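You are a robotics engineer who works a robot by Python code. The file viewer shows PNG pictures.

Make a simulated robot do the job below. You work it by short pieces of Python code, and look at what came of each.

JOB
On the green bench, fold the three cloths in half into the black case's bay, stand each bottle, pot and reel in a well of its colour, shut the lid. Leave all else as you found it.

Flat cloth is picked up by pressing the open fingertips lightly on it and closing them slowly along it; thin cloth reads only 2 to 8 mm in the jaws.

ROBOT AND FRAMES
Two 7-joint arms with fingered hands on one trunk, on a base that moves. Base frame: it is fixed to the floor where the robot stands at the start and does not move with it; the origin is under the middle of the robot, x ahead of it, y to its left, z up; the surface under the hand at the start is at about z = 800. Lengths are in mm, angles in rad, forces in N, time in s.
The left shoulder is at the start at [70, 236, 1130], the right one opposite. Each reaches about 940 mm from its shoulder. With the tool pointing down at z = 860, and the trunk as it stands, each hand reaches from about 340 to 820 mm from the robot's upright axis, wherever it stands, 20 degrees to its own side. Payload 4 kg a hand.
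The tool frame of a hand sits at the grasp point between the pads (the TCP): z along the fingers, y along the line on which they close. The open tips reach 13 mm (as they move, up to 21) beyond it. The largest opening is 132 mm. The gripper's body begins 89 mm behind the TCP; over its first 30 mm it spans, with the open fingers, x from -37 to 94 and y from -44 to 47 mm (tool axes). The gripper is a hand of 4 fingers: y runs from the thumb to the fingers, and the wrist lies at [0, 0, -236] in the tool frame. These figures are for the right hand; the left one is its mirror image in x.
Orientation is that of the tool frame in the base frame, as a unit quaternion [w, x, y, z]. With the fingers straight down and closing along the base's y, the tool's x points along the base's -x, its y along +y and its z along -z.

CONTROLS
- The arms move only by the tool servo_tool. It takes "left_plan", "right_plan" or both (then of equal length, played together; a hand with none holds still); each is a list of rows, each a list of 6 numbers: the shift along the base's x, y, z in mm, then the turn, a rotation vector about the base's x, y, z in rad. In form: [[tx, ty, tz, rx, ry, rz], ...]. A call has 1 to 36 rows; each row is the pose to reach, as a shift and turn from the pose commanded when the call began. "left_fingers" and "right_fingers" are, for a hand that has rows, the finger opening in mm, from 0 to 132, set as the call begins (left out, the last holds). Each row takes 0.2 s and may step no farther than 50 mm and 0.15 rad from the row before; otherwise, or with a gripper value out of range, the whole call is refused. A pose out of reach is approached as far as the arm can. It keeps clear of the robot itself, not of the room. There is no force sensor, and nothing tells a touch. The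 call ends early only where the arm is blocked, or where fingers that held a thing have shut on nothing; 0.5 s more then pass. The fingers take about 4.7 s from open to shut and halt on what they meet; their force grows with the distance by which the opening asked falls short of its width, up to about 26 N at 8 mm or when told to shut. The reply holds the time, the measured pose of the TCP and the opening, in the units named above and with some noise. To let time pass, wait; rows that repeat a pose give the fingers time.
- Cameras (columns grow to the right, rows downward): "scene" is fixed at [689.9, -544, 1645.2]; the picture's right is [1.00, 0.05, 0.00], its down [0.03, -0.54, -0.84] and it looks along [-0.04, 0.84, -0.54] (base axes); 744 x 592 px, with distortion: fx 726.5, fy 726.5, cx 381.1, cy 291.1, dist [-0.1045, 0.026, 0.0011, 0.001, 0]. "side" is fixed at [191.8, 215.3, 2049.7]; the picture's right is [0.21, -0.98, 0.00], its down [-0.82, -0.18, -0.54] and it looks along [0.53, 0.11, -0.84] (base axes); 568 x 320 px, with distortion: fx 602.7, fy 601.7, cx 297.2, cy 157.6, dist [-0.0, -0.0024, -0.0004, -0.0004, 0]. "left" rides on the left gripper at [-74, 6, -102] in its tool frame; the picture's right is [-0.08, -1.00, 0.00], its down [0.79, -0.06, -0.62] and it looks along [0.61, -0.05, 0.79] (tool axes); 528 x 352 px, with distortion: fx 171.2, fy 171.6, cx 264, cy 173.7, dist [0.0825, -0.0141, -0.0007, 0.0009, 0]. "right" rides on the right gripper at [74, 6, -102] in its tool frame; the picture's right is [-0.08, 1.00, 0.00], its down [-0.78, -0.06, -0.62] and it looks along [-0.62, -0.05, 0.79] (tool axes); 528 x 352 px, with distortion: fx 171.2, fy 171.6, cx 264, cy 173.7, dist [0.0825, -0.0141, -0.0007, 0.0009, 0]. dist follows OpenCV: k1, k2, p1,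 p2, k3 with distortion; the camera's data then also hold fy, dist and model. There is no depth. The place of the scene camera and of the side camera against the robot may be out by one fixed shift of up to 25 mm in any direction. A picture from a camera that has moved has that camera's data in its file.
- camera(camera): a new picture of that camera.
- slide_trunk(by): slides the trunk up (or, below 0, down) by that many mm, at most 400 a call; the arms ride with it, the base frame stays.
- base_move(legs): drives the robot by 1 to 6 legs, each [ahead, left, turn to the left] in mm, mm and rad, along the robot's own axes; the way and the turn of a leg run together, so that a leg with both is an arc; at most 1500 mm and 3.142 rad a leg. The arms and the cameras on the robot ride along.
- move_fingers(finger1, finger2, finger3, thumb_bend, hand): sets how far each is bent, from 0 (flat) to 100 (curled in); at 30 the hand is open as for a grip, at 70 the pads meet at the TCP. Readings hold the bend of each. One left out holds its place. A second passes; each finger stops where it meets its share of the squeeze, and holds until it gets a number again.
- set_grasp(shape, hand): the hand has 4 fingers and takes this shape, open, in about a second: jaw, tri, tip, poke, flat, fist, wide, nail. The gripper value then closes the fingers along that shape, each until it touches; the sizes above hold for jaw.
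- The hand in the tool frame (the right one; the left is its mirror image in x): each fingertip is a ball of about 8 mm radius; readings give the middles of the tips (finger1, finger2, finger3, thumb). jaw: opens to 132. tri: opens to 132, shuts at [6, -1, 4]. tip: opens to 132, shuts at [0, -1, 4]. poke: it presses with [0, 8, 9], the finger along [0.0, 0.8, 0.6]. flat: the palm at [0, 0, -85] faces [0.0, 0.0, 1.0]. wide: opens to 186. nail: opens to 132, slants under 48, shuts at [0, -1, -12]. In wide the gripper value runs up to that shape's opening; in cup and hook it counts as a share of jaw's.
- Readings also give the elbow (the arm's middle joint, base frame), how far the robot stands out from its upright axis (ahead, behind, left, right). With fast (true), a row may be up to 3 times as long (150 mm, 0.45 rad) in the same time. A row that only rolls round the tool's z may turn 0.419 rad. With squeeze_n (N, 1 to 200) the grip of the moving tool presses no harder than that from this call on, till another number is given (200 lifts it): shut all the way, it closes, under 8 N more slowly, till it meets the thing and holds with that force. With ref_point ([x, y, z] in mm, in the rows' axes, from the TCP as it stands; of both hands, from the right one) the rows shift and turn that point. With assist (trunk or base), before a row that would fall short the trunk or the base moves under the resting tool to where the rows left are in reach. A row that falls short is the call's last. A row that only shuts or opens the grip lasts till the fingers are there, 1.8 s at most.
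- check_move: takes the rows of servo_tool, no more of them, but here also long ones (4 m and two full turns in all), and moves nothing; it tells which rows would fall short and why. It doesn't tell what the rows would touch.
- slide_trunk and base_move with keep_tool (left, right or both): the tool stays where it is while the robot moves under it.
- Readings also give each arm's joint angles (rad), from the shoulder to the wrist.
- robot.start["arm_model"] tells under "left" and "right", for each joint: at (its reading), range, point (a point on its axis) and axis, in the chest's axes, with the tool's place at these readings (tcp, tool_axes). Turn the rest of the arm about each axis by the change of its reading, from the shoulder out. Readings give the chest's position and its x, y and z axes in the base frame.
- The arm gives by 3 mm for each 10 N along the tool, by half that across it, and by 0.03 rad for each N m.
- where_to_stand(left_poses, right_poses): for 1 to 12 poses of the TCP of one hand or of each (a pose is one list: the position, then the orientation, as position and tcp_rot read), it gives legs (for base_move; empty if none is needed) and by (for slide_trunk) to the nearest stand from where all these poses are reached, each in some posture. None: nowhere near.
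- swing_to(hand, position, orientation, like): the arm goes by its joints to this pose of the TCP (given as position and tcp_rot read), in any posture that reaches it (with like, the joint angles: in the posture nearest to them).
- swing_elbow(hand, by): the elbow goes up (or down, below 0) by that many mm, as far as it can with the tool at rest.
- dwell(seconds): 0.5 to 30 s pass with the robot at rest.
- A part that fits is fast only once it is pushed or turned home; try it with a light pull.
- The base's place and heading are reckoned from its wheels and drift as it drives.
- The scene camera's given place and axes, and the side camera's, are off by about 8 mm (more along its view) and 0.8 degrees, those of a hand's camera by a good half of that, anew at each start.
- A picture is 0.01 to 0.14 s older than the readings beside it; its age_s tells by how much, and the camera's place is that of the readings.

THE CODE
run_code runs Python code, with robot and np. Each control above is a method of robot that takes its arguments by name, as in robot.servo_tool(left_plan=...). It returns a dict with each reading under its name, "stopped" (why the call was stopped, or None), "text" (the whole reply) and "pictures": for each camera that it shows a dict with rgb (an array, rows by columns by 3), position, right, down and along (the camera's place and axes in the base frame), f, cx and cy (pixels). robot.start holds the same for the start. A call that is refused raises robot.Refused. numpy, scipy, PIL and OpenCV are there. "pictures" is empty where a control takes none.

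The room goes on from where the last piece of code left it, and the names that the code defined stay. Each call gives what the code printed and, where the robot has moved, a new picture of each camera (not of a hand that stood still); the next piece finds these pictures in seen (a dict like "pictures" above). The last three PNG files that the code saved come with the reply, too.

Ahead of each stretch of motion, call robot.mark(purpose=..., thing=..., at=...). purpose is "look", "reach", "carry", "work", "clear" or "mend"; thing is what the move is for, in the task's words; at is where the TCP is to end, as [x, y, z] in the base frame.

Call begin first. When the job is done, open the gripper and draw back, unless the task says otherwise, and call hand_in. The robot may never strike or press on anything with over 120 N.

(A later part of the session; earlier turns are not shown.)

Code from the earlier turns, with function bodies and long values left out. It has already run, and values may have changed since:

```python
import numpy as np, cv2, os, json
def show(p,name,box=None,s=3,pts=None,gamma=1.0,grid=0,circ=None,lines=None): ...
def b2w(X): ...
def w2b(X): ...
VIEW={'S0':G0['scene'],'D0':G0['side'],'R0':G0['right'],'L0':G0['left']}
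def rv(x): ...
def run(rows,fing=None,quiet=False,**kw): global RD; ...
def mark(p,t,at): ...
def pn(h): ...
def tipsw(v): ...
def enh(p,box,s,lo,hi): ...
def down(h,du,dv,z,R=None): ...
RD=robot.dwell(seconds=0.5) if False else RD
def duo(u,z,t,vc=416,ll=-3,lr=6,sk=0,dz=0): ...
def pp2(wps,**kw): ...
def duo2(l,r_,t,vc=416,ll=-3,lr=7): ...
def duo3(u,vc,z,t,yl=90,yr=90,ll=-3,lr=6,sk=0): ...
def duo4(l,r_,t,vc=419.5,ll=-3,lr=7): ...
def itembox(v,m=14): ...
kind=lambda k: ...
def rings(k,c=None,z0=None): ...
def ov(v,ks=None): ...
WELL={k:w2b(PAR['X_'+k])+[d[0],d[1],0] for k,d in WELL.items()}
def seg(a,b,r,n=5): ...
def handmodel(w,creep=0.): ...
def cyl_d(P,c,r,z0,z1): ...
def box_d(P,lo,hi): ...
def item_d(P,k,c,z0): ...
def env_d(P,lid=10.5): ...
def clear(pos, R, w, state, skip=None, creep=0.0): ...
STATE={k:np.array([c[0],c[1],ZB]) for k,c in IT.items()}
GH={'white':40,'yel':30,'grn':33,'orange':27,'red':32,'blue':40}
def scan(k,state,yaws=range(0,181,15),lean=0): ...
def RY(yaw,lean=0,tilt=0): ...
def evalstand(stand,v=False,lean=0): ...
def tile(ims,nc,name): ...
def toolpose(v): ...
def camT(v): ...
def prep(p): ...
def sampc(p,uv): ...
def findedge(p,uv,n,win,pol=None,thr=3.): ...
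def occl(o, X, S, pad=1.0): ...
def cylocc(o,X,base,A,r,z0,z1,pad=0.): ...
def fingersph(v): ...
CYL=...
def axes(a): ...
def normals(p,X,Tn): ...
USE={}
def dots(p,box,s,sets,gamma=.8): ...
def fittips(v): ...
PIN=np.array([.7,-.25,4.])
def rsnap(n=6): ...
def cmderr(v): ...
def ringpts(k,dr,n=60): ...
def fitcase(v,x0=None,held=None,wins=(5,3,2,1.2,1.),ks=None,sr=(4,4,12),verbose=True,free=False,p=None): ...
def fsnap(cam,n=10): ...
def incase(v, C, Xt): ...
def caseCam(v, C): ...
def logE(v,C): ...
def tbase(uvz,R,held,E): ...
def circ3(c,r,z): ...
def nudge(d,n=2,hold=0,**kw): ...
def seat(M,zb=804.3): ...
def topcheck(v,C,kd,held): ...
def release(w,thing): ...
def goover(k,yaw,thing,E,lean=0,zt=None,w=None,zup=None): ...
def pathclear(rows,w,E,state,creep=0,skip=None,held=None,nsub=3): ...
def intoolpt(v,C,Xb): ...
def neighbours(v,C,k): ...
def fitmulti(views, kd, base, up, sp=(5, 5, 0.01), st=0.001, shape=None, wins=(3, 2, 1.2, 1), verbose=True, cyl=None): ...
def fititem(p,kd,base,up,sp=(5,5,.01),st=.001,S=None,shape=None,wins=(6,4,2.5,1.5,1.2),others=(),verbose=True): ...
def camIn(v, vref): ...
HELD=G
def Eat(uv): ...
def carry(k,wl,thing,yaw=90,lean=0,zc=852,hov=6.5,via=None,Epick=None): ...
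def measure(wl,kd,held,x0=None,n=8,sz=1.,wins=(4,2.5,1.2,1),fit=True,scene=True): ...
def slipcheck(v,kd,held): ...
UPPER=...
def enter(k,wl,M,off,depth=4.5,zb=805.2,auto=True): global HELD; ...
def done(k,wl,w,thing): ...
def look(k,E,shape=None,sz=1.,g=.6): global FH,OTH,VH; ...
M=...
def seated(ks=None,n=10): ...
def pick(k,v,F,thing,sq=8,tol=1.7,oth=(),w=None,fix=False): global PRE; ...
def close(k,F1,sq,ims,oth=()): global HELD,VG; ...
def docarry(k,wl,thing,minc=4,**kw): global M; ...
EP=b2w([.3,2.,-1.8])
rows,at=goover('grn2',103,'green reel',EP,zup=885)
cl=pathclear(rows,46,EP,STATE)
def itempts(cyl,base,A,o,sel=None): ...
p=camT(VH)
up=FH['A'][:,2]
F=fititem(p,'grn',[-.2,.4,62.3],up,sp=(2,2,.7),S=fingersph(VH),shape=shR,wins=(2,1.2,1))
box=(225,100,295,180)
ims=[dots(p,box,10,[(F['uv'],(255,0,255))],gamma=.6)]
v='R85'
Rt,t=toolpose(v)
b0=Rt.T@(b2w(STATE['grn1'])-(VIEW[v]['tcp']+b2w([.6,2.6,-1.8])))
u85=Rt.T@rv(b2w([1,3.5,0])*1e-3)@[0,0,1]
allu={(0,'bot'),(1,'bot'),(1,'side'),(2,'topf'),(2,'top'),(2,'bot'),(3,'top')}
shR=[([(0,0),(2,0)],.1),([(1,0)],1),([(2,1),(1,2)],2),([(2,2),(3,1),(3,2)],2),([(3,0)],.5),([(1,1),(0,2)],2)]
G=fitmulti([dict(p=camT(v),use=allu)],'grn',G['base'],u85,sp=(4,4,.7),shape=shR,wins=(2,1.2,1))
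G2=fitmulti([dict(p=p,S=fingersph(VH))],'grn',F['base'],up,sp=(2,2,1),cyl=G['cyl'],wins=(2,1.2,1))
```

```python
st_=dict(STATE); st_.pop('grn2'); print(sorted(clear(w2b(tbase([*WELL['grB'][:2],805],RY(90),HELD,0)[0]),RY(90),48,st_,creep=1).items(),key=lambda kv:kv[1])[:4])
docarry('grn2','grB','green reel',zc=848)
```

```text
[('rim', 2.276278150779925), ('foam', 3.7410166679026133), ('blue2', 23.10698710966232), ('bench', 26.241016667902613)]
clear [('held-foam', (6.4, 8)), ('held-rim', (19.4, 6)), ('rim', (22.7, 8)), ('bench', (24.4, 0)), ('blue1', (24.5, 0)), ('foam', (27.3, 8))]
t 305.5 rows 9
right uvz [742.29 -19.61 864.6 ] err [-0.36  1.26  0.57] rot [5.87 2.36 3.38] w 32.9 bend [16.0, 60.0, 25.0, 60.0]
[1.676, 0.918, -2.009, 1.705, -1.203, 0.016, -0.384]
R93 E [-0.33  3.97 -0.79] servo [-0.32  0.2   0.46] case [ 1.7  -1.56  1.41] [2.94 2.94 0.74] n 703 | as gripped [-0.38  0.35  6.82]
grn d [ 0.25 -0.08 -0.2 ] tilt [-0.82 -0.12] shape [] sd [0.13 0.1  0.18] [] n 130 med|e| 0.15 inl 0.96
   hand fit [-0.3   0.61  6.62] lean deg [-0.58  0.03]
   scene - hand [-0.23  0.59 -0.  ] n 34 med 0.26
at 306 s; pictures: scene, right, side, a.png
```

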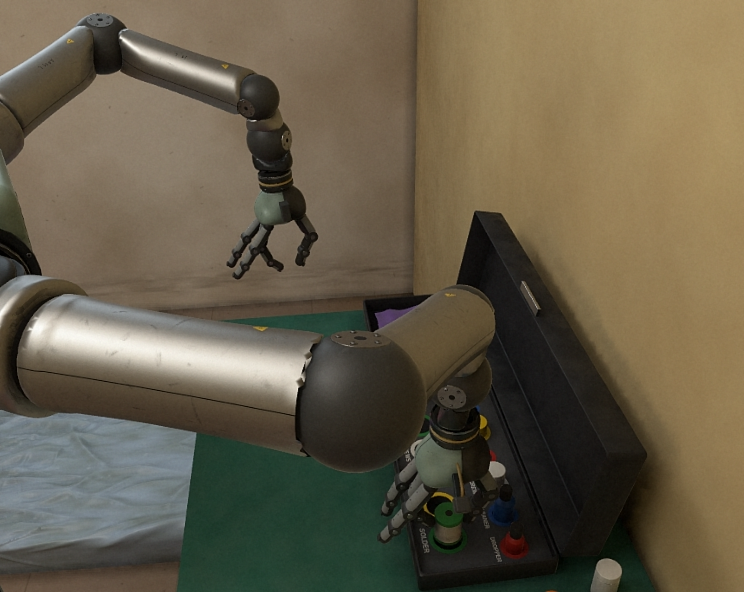

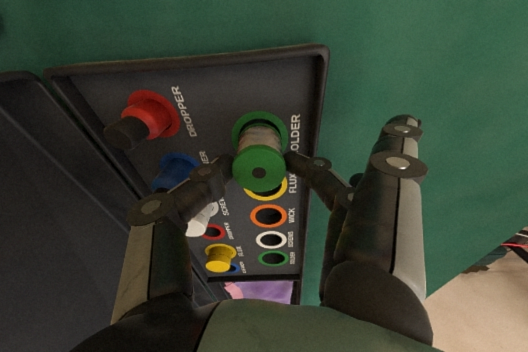

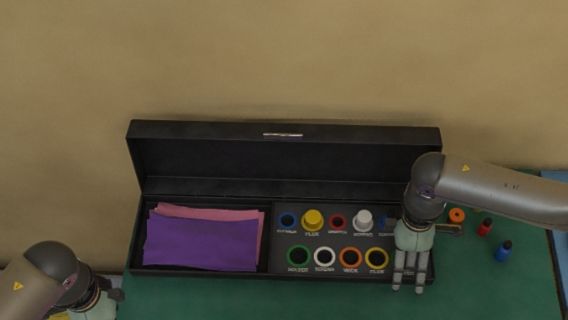

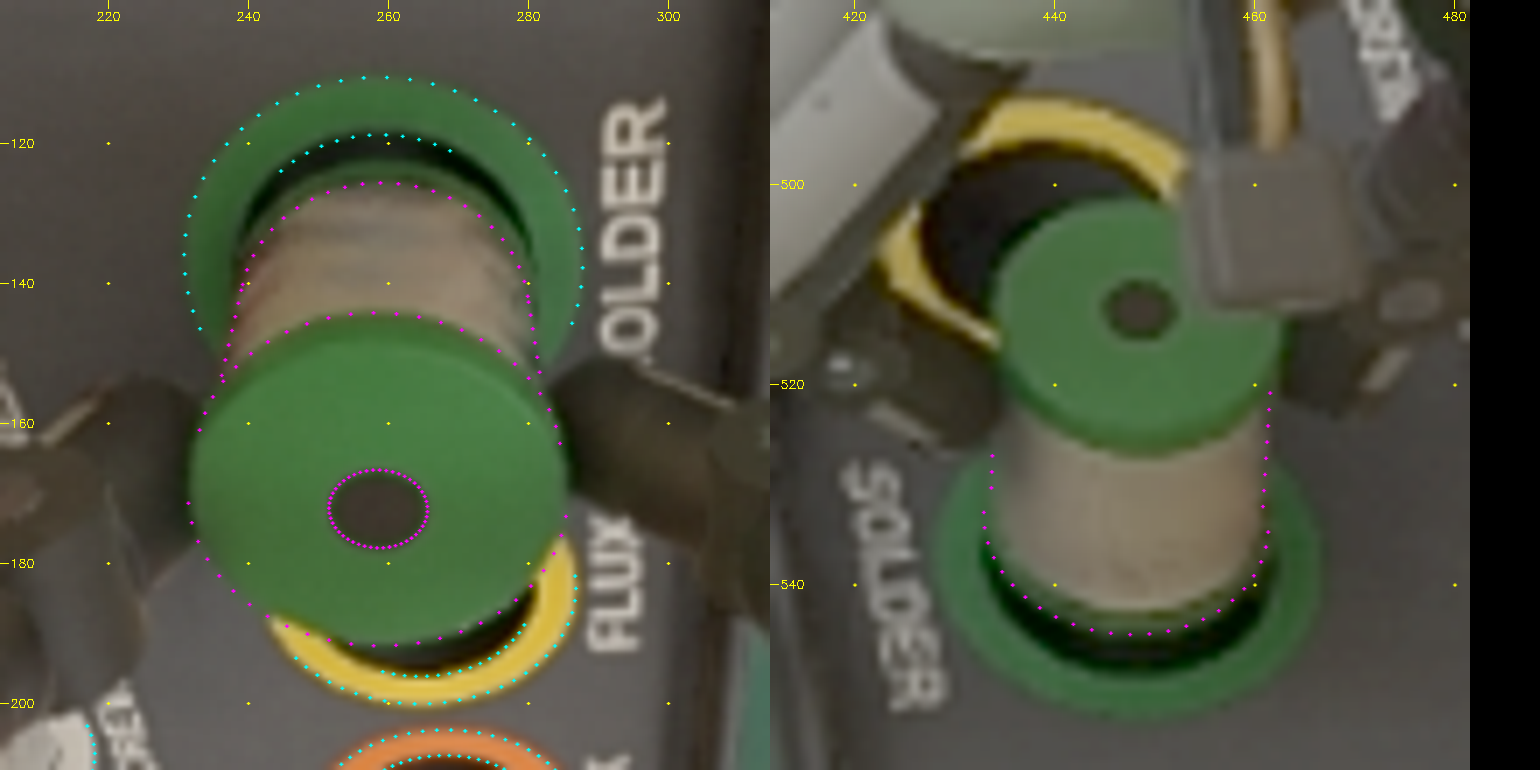

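```python
ok,M2=enter('grn2','grB',M,np.array([-.45,0.,6.7]),zb=806)
st_=dict(STATE); st_.pop('grn2'); scan('blue1',st_,range(70,111,10))
```

```text
t 307.2 rows 3
right uvz [742.34 -20.53 853.3 ] err [-0.76  0.34  0.47] rot [ 5.64 -0.46  3.38] w 32.9 bend [16.0, 60.0, 25.0, 60.0]
R94 E [-0.26  3.18 -1.43] servo [-0.64 -0.74  0.53] case [ 1.32 -1.76  2.11] [2.25 3.79 0.16] n 706 | as gripped [ 0.27 -0.16 -5.22]
   top moved in hand [ 0.    0.04 -0.  ] med 0.13
t 308.1 rows 3
right uvz [742.52 -20.67 842.7 ] err [-0.45  0.12  0.82] rot [5.87 2.36 3.38] w 32.9 bend [16.0, 60.0, 25.0, 60.0]
R95 E [-0.09  2.7  -1.33] servo [-0.33 -0.97  0.66] case [ 1.51 -1.53  2.14] [ 2.87  2.92 -0.95] n 717 | as gripped [  0.28  -0.58 -16.06]
   top moved in hand [-0.08  0.01  0.  ] med 0.15
OK
blue1
   70:  31 red1  | 33 red1  
   80:  26 red1  | 28 red1  
   90:  20 red1  | 22 red1  
   100:  15 red1  | 18 red1  
   110:  11 red1  | 15 red1
at 308 s; pictures: scene, right, side, b.png
```

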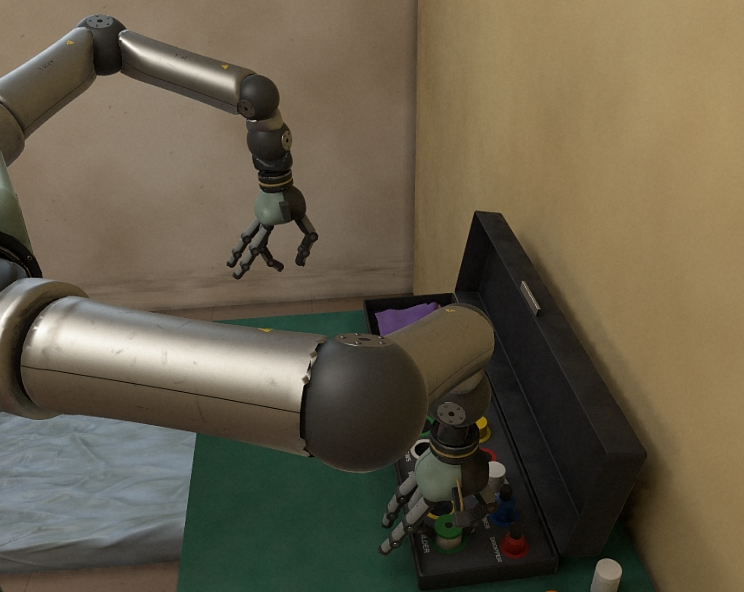

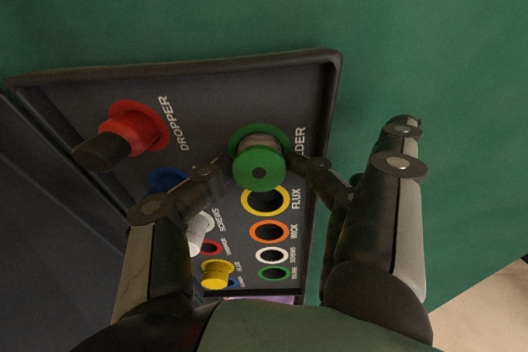

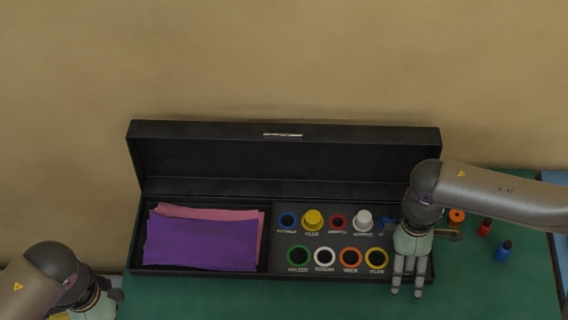

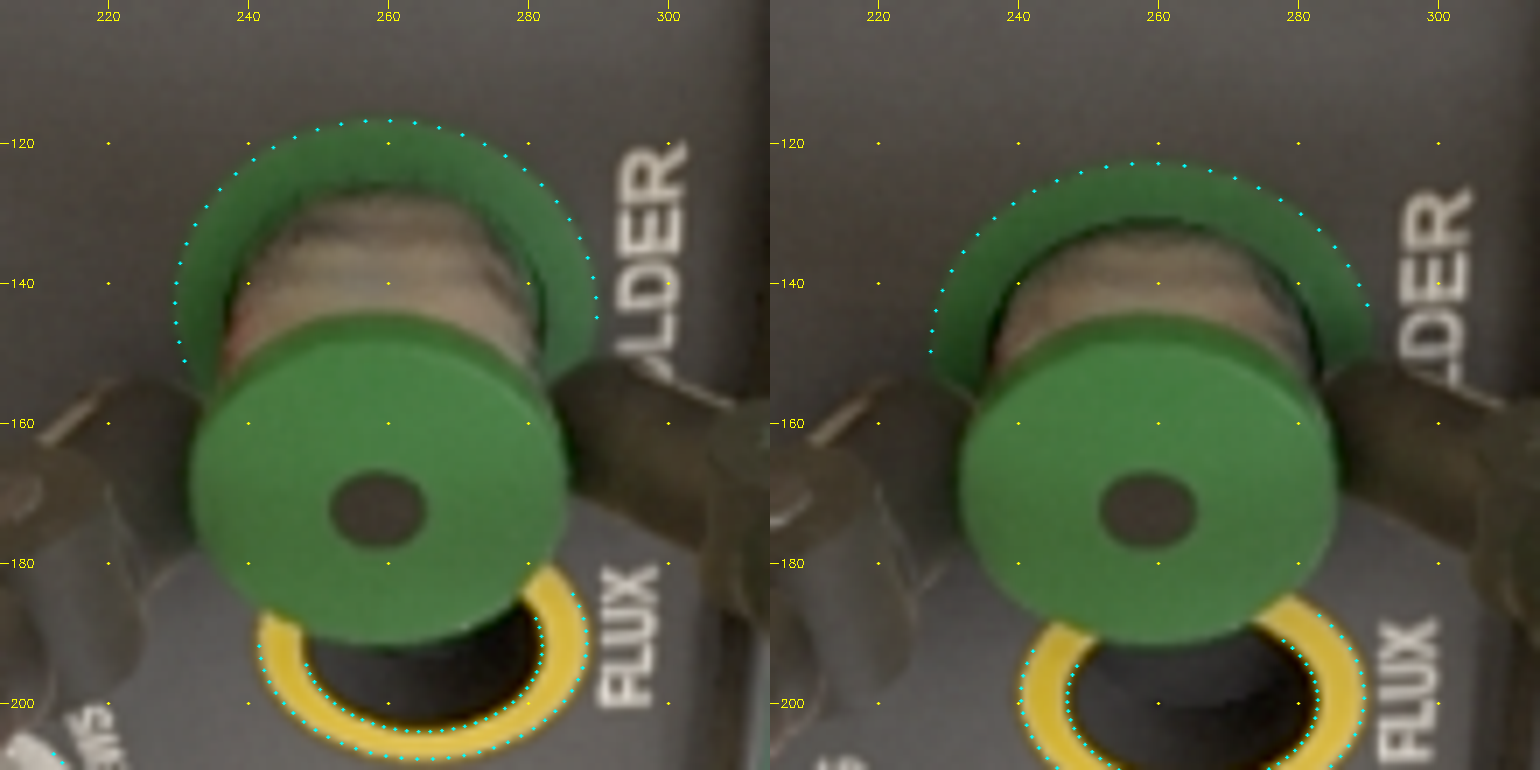

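```python
def fetch(k,yaw,thing,EP,wrel,w,sq,zup,prev,lean=0,auto=True,shape=None):
    rows,at=goover(k,yaw,thing,EP,zup=zup,lean=lean); cl=pathclear(rows,wrel,EP,STATE)
    if min(d for k_,(d,i) in cl.items() if not(k_ in(prev,'rim','foam') and i==0))<4: print('not moved'); return
    mark('reach',thing,at); run(rows,{'right':w} if w>wrel+2 else None); F=look(k,EP,shape=shape)
    if auto and np.median(abs(F['e']))<.3 and np.hypot(*F['base'][:2])<6:
        import shutil; shutil.copy('a.png','c.png'); return pick(k,VH,F,thing,sq=sq,oth=OTH,w=w if w<wrel-2 else None)
done('grn2','grB',46,'green reel')
H=fetch('blue1',88,'blue bottle',b2w([.5,2,-1.8]),46,40,6,890,'grn2')
```

```text
t 309.6 rows 1
right uvz [742.22 -20.62 842.6 ] err [-0.74  0.17  0.72] rot [5.87 2.36 3.38] w 45.6 bend [4.0, 56.0, 5.0, 56.0]
clear [('grn2', (3.1, 0)), ('rim', (6.2, 0)), ('foam', (8.0, 0)), ('blue1', (17.0, 8)), ('blue2', (25.9, 0)), ('red2', (29.1, 0))]
t 312.0 rows 9
right uvz [ 766.67 -235.19  888.  ] err [-0.42  0.14  0.51] rot [-2.54  3.09  1.4 ] w 45.6 bend [1.0, 56.0, 2.0, 56.0]
blue d [ 0.9   0.01 -0.  ] tilt [ 0.02 -0.  ] shape [] sd [0.08 0.06 0.01] [] n 123 med|e| 0.20 inl 0.91
blue d [ 0.03 -0.01 -0.08] tilt [0.02 0.  ] shape [] sd [0.22 0.07 0.5 ] [] n 121 med|e| 0.20 inl 0.93
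R96 expected [ 0.81 -0.53 86.42] found [-0.12 -0.52 86.5 ] [[14.11, 0.0, 45.52], [8.24, 51.95, 67.19]]
t 313.9 rows 4
right uvz [ 766.37 -233.92  843.5 ] err [-0.9   0.52  0.5 ] rot [0.28 2.82 1.4 ] w 39.8 bend [2.0, 58.0, 2.0, 58.0]
blue d [ 0.87  0.18 -0.14] tilt [0.02 0.  ] shape [] sd [0.19 0.06 0.29] [] n 119 med|e| 0.18 inl 0.89
offset at pinch [-0.63 -0.53  0.37]
t 315.4 rows 1
right uvz [ 766.47 -233.94  843.3 ] err [-0.8  0.5  0.3] rot [0.28 2.82 1.4 ] w 22.8 bend [11.0, 64.0, 13.0, 62.0]
blue d [-0.77 -0.12  0.55] tilt [ 0.57 -0.43] shape [] sd [0.19 0.09 0.32] [] n 115 med|e| 0.21 inl 0.92
held [ 0.87 -0.89 41.82] [ 0.01 -0.01 -1.  ]
at 315 s; pictures: scene, right, side, c.png, a.png
```

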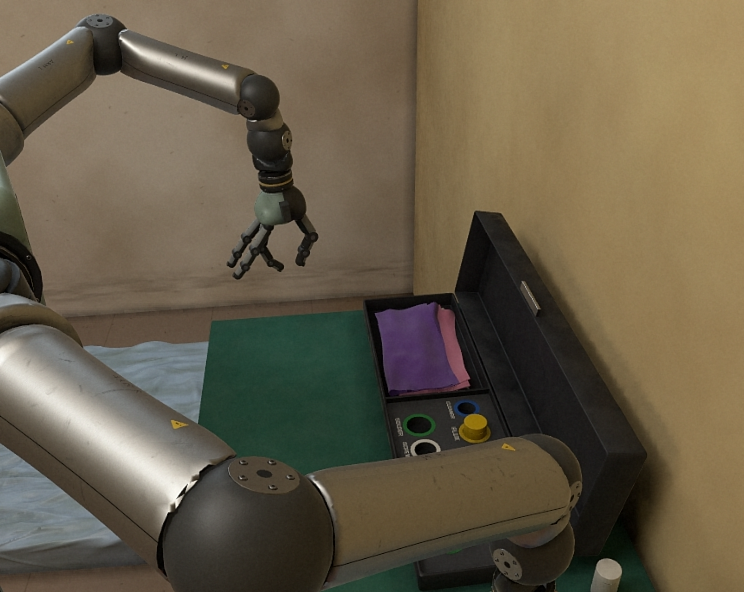

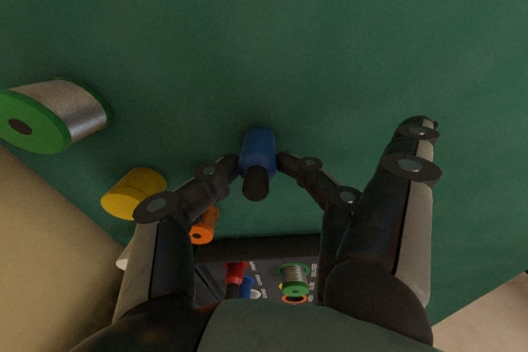

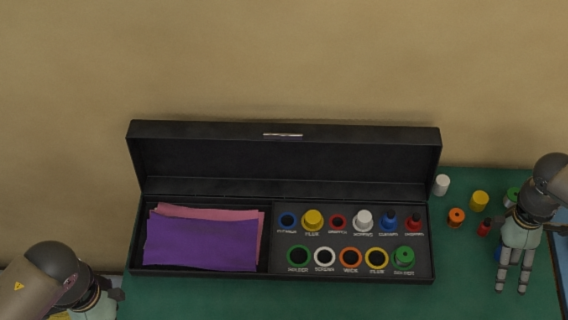

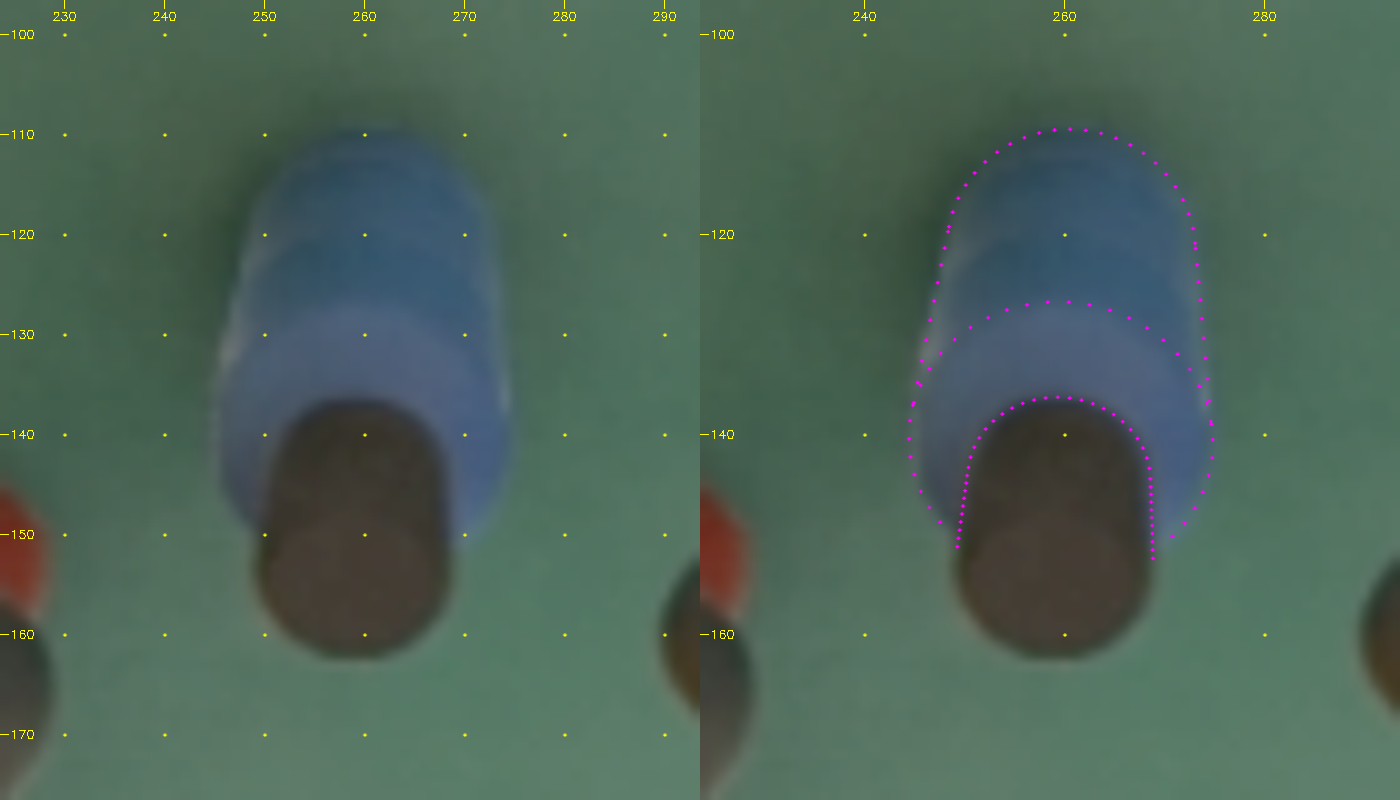

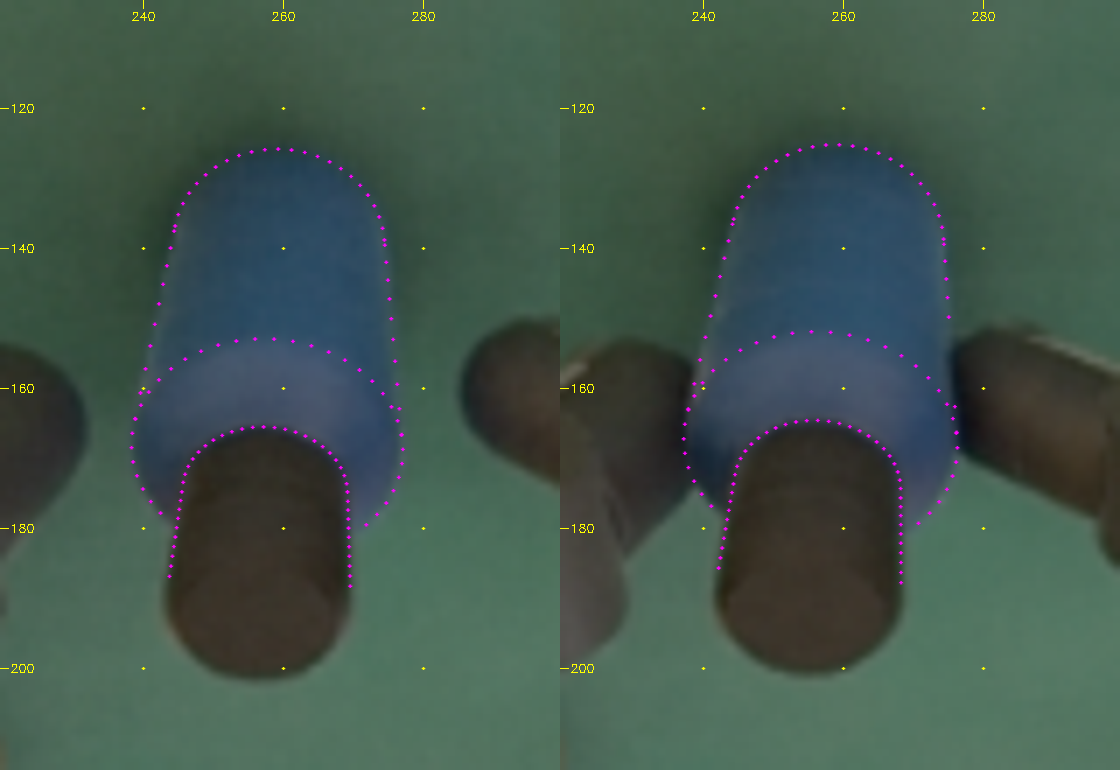

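```python
st_=dict(STATE); st_.pop('blue1')
for y in(90,96): print(sorted(clear(w2b(tbase([*WELL['blueA'][:2],805],RY(y),HELD,0)[0]),RY(y),36,st_,creep=1).items(),key=lambda kv:kv[1])[:4])
docarry('blue1','blueA','blue bottle',zc=882,yaw=94)
```

```text
[('rim', -0.010276838702658608), ('foam', 11.315889087455503), ('lid', 17.275720141193535), ('bench', 33.8158890874555)]
[('rim', 5.563411317549717), ('foam', 11.315889087455503), ('lid', 17.479647935824406), ('bench', 33.8158890874555)]
clear [('held-foam', (6.4, 17)), ('held-rim', (13.1, 17)), ('held-blue2', (14.9, 9)), ('red1', (21.2, 0)), ('held-yel2', (22.9, 16)), ('rim', (24.1, 17))]
t 320.2 rows 18
right uvz [823.35 230.98 871.8 ] err [0.04 0.05 0.99] rot [-1.61 -4.17  0.44] w 22.6 bend [16.0, 64.0, 25.0, 62.0]
[1.576, 0.037, -2.119, 0.63, -1.225, 0.431, -0.557]
R99 E [-1.06  3.46  0.32] servo [-0.17 -1.25  1.11] case [ 2.39 -3.14  0.97] [-10.74   6.57   2.28] n 259 | as gripped [-0.11 -0.79  7.15]
blue d [ 0.3  -0.18 -0.78] tilt [-0.58  0.28] shape [] sd [0.17 0.1  0.38] [] n 114 med|e| 0.14 inl 0.91
   hand fit [ 0.05 -0.47  6.38] lean deg [-0.59 -0.75]
   scene - hand [0.18 0.58 0.01] n 40 med 0.21
at 320 s; pictures: scene, right, side, a.png
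```

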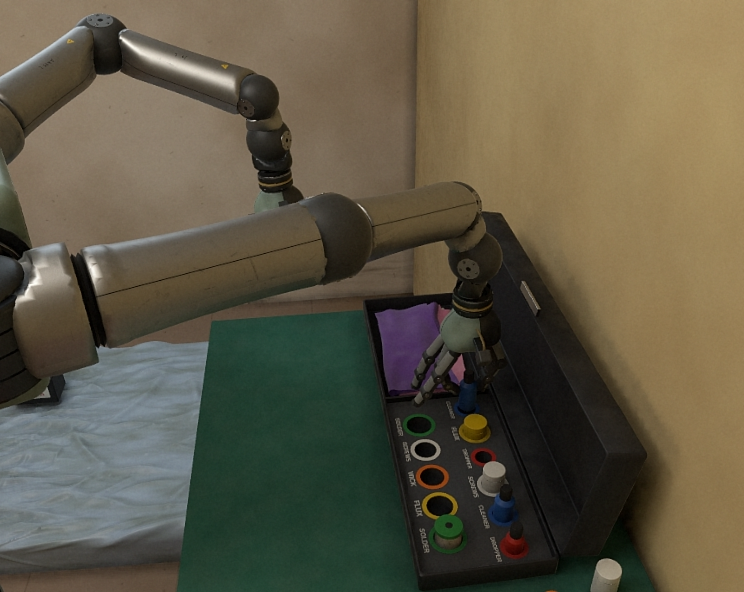

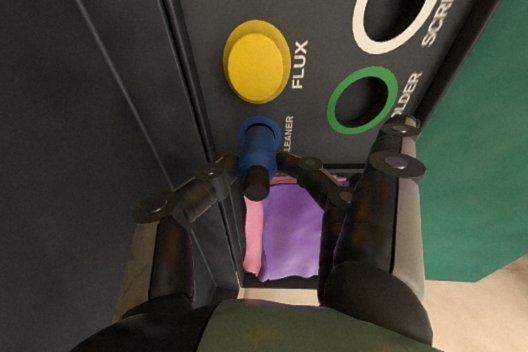

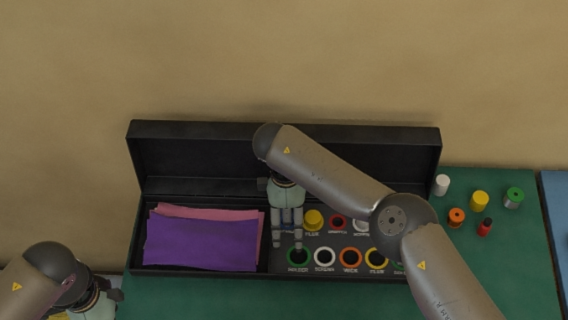

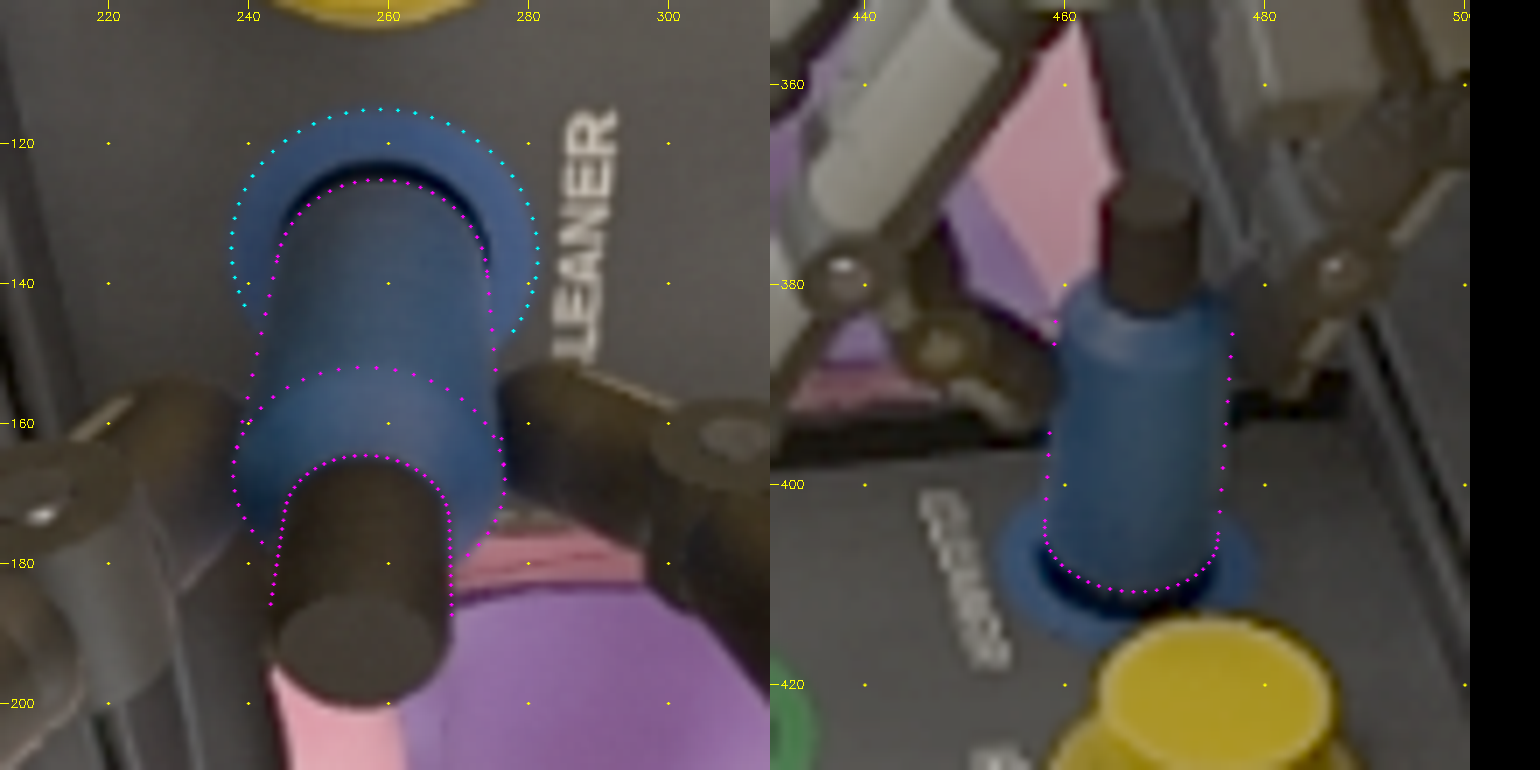

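```python
ok,M2=enter('blue1','blueA',M,np.array([0,-.45,6.7]),zb=806)
```

```text
t 321.0 rows 3
right uvz [822.59 231.31 860.3 ] err [-0.72 -0.08  0.69] rot [-1.61 -4.17  0.44] w 22.6 bend [16.0, 64.0, 25.0, 62.0]
R100 E [-1.47  3.72  0.97] servo [-0.63 -0.99  0.48] case [ 2.45 -3.09 -0.31] [-12.32   5.13   2.24] n 241 | as gripped [-0.46  0.3  -4.17]
   top moved in hand [-0.04  0.01 -0.  ] med 0.13
t 322.0 rows 3
right uvz [822.74 230.98 848.9 ] err [-0.8  -0.26  1.29] rot [-1.61 -4.17  0.44] w 22.6 bend [16.0, 64.0, 25.0, 62.0]
R101 E [-1.3   3.69  0.69] servo [-0.53 -1.12  1.22] case [ 2.45 -2.97  0.71] [-9.82  5.19  2.52] n 219 | as gripped [ -0.04   0.01 -16.45]
   top moved in hand [-0.21 -0.09 -0.  ] med 0.23
OK
at 322 s; pictures: scene, right, side, b.png
```

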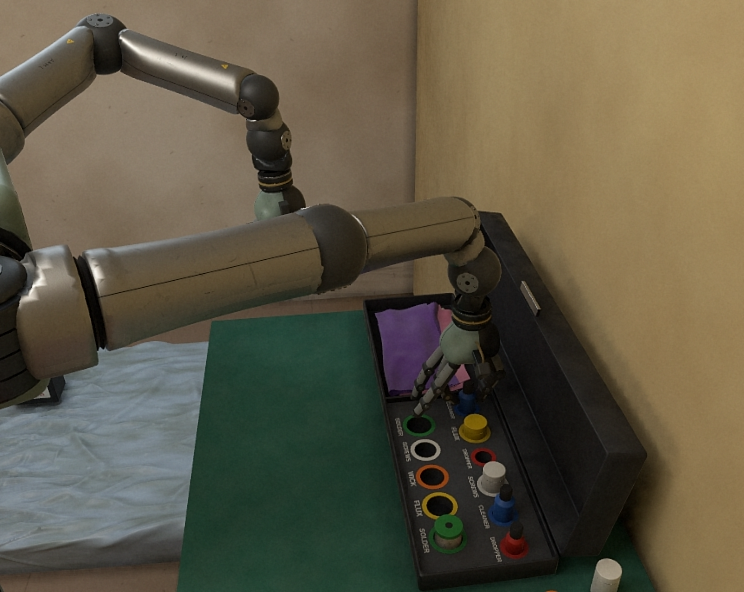

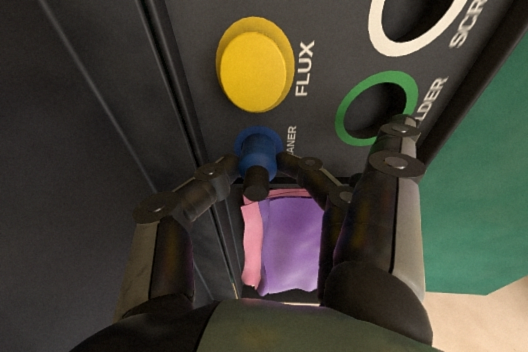

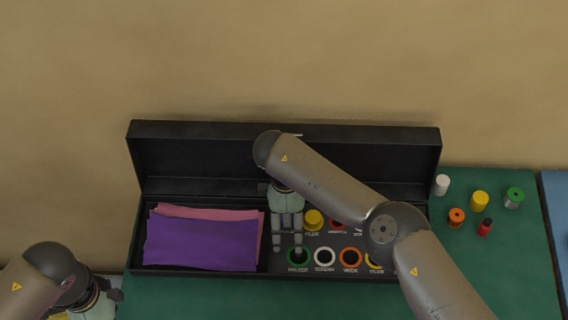

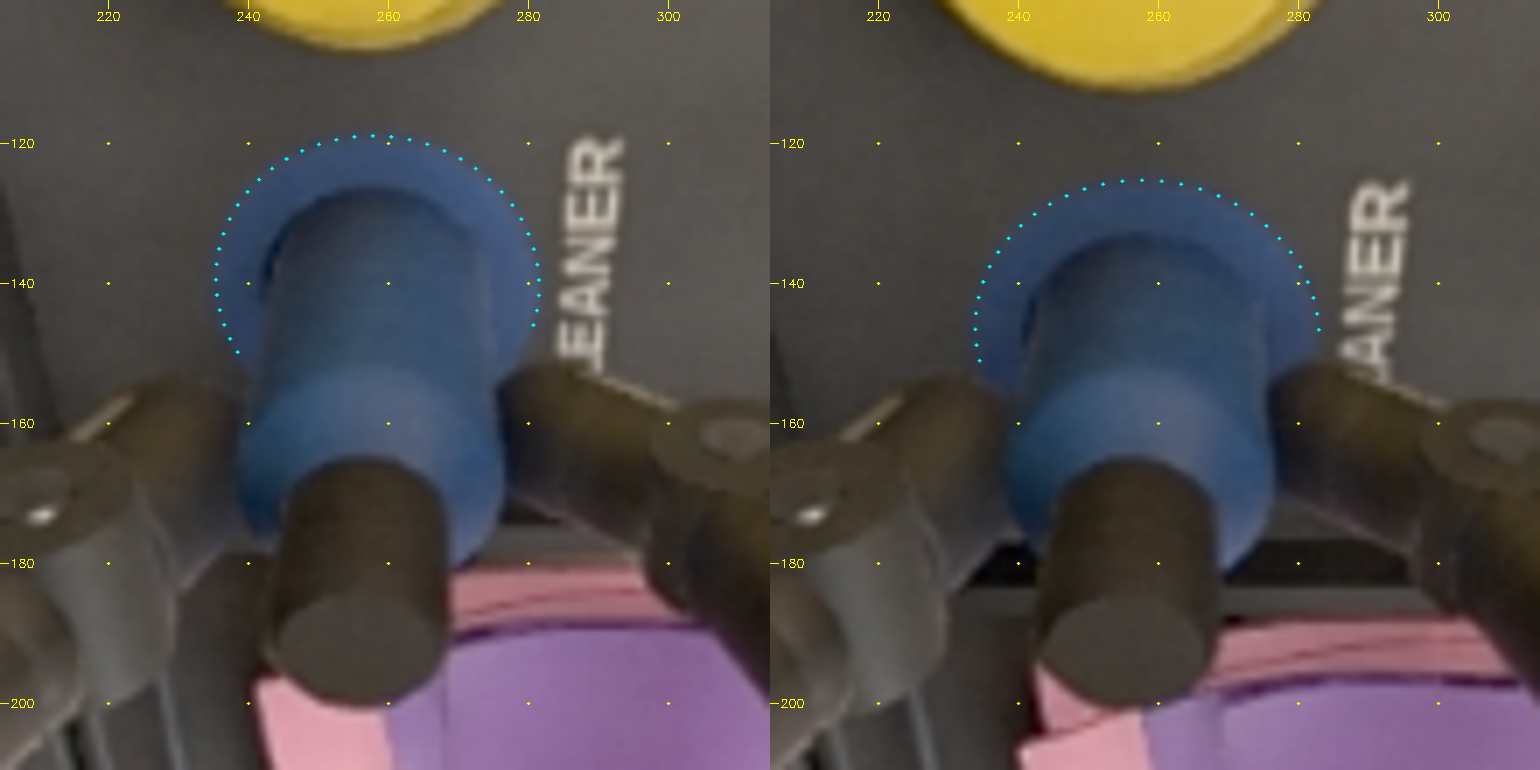

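```python
done('blue1','blueA',38,'blue bottle'); scan('red1',STATE,range(80,121,10))
H=fetch('red1',97,'red bottle',b2w([.8,2,-1.8]),38,38,6,900,'blue1')
```

```text
t 323.7 rows 1
right uvz [823.13 231.52 848.2 ] err [-0.41  0.29  0.59] rot [-1.61 -4.17  0.44] w 37.2 bend [7.0, 58.0, 4.0, 59.0]
red1
   80:  14 yel1  | 18 yel1  
   90:  13 yel1  | 17 yel1  
   100:  13 yel1  | 17 yel1  
   110:  15 yel1  | 19 yel1  
   120:  18 yel1  | 21 yel1  
clear [('blue1', (4.0, 0)), ('lid', (12.2, 10)), ('rim', (12.8, 0)), ('red1', (13.7, 14)), ('foam', (13.8, 0)), ('blue2', (22.5, 8))]
t 327.3 rows 15
right uvz [ 822.68 -205.65  877.7 ] err [-1.24 -2.7   0.4 ] rot [ 1.44  1.39 -3.5 ] w 37.2 bend [2.0, 58.0, 1.0, 59.0]
red d [ 3.16 -1.25  0.  ] tilt [ 0.01 -0.  ] shape [] sd [0.07 0.05 0.01] [] n 120 med|e| 0.12 inl 0.96
red d [-0.13  0.02  0.3 ] tilt [ 0.01 -0.01] shape [] sd [0.22 0.06 0.5 ] [] n 119 med|e| 0.12 inl 0.96
R102 expected [ 1.06 -0.37 76.41] found [-1.98 -1.59 76.12] [[12.17, 0.0, 35.5], [8.08, 41.2, 57.0]]
t 329.3 rows 4
right uvz [ 824.83 -199.92  835.4 ] err [-0.06 -0.08  0.71] rot [ 4.27  1.33 -3.5 ] w 37.2 bend [2.0, 58.0, 1.0, 59.0]
red d [ 0.42 -0.77 -0.26] tilt [ 0.03 -0.01] shape [] sd [0.18 0.05 0.32] [] n 119 med|e| 0.22 inl 0.92
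offset at pinch [2.18 0.78 0.7 ]
NOT closing
at 329 s; pictures: scene, right, side, c.png, a.png
```

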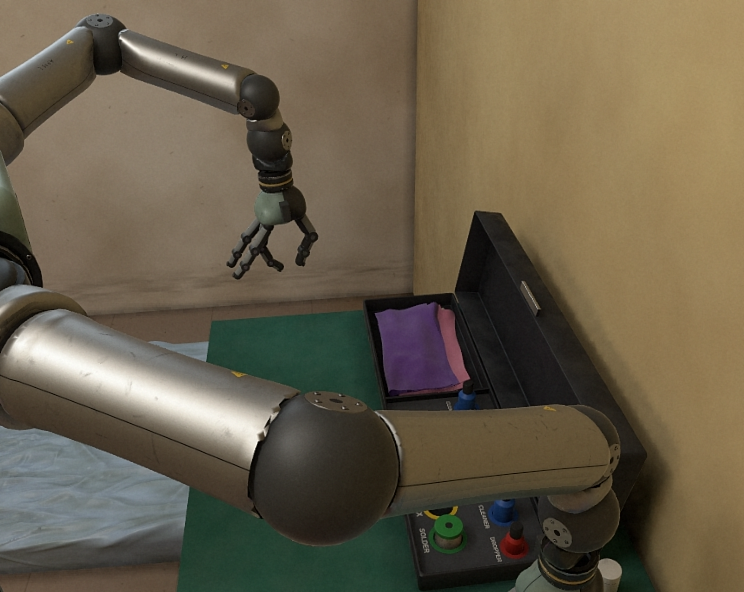

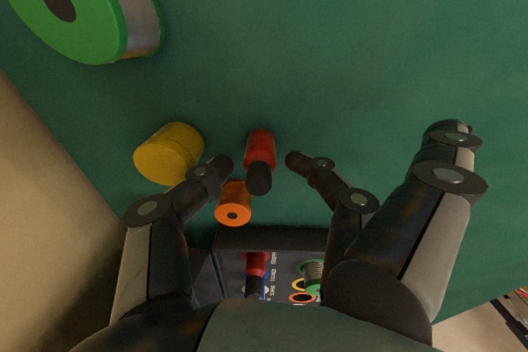

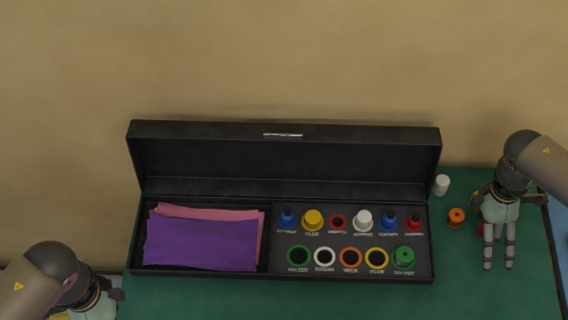

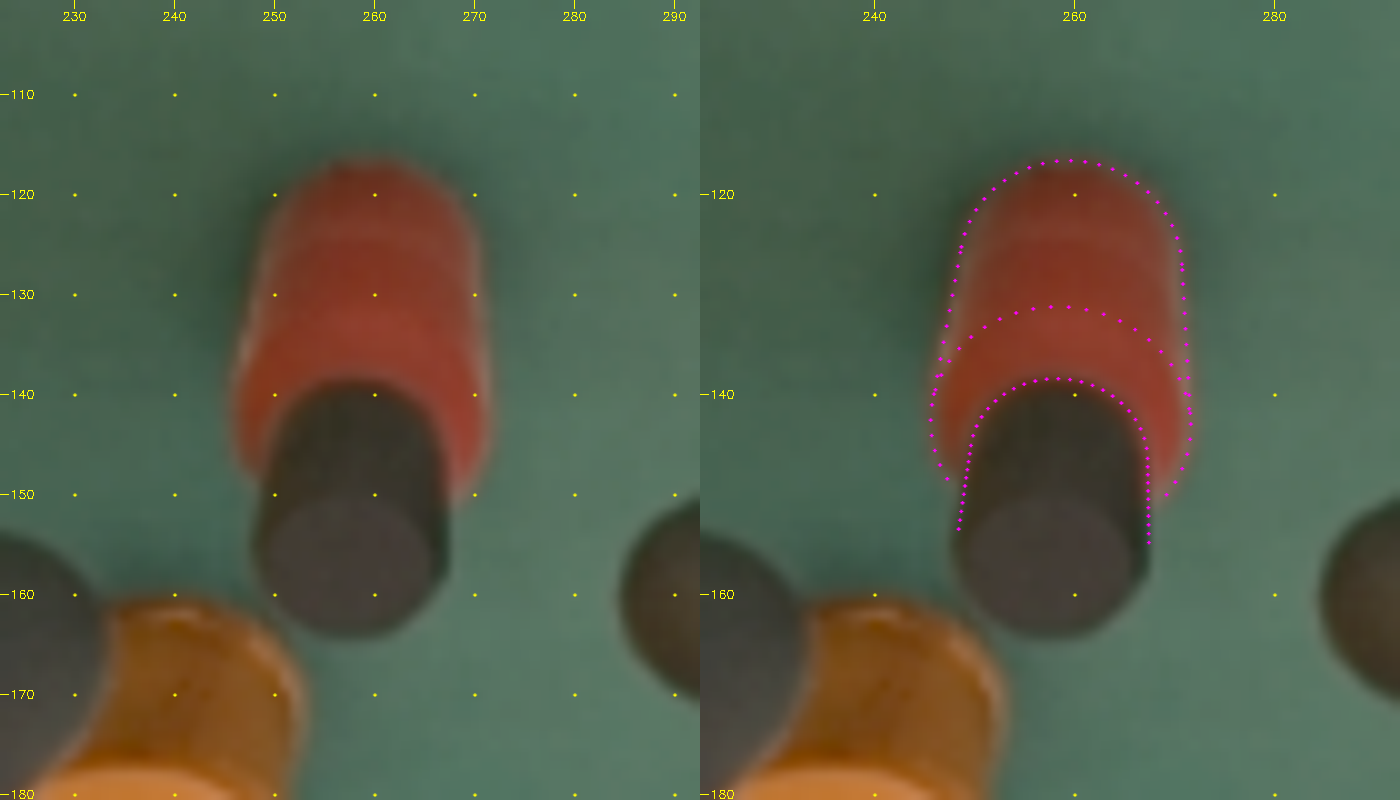

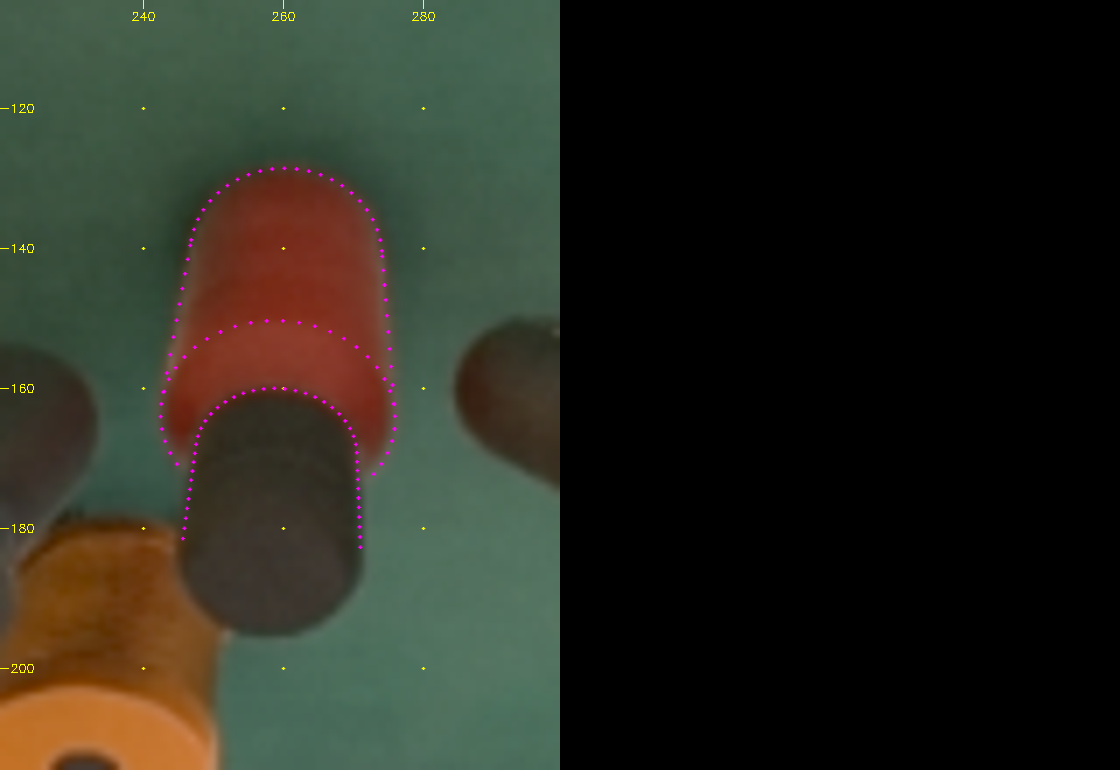

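```python
def closeshift(k,sq):
    global HELD,VG
    v1,F1,oth=PRE; kd=kind(k); Rt,t=toolpose(v1); off=F1['base']+GH[kd]*F1['A'][:,2]-PIN; off[2]=0; d=Rt@off; d[2]=0
    r=run({'right':np.tile(np.r_[d,0,0,0],(6,1))},{'right':0},squeeze_n=sq); v2=rsnap(8)
    F2=fititem(camT(v2),kd,F1['base']-off,F1['A'][:,2],sp=(1.5,1.5,.6),st=.02,S=fingersph(v2),wins=(3,1.5,1),others=oth); print('held',F2['base'],F2['A'][:,2])
    tile([dots(camT(v2),(220,105,300,215),7,[(F2['uv'],(255,0,255))],gamma=.65)],1,'c.png'); HELD=F2; VG=v2; return F2
H=closeshift('red1',6)
if RD['right_gripper_width']<22 and np.median(abs(H['e']))<.3: docarry('red1','redA','red bottle',zc=882)
```

```text
t 331.0 rows 6
right uvz [ 823.92 -201.8   835.1 ] err [-0.47  0.3   0.41] rot [ 4.27  1.33 -3.5 ] w 18.5 bend [13.0, 65.0, 13.0, 63.0]
red d [-0.77 -0.95  0.64] tilt [0.4  0.04] shape [] sd [0.18 0.08 0.39] [] n 114 med|e| 0.14 inl 0.89
held [ 1.57 -1.12 33.56] [-0.   -0.01 -1.  ]
clear [('held-foam', (6.5, 14)), ('held-blue2', (11.9, 9)), ('yel1', (19.0, 0)), ('lid', (20.2, 6)), ('held-red2', (22.5, 7)), ('bench', (24.1, 0))]
t 335.0 rows 15
right uvz [823.83 120.65 863.4 ] err [-0.64  0.61  0.44] rot [ 4.12 -1.75  3.38] w 18.2 bend [26.0, 65.0, 26.0, 64.0]
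[1.627, 0.424, -2.037, 1.098, -1.183, 0.241, -0.45]
R105 E [-0.79  4.77 -1.04] servo [-0.65 -0.44  0.57] case [ 1.74 -3.16  1.77] [-1.06  5.37  0.4 ] n 341 | as gripped [-0.12  0.66  6.22]
red d [-0.08  0.03  0.1 ] tilt [-0.29 -0.02] shape [] sd [0.2  0.1  0.43] [] n 113 med|e| 0.17 inl 0.88
   hand fit [-0.15  0.58  6.32] lean deg [-0.18 -0.29]
   scene - hand [0.37 0.2  0.  ] n 40 med 0.14
at 335 s; pictures: scene, right, side, c.png, a.png
```

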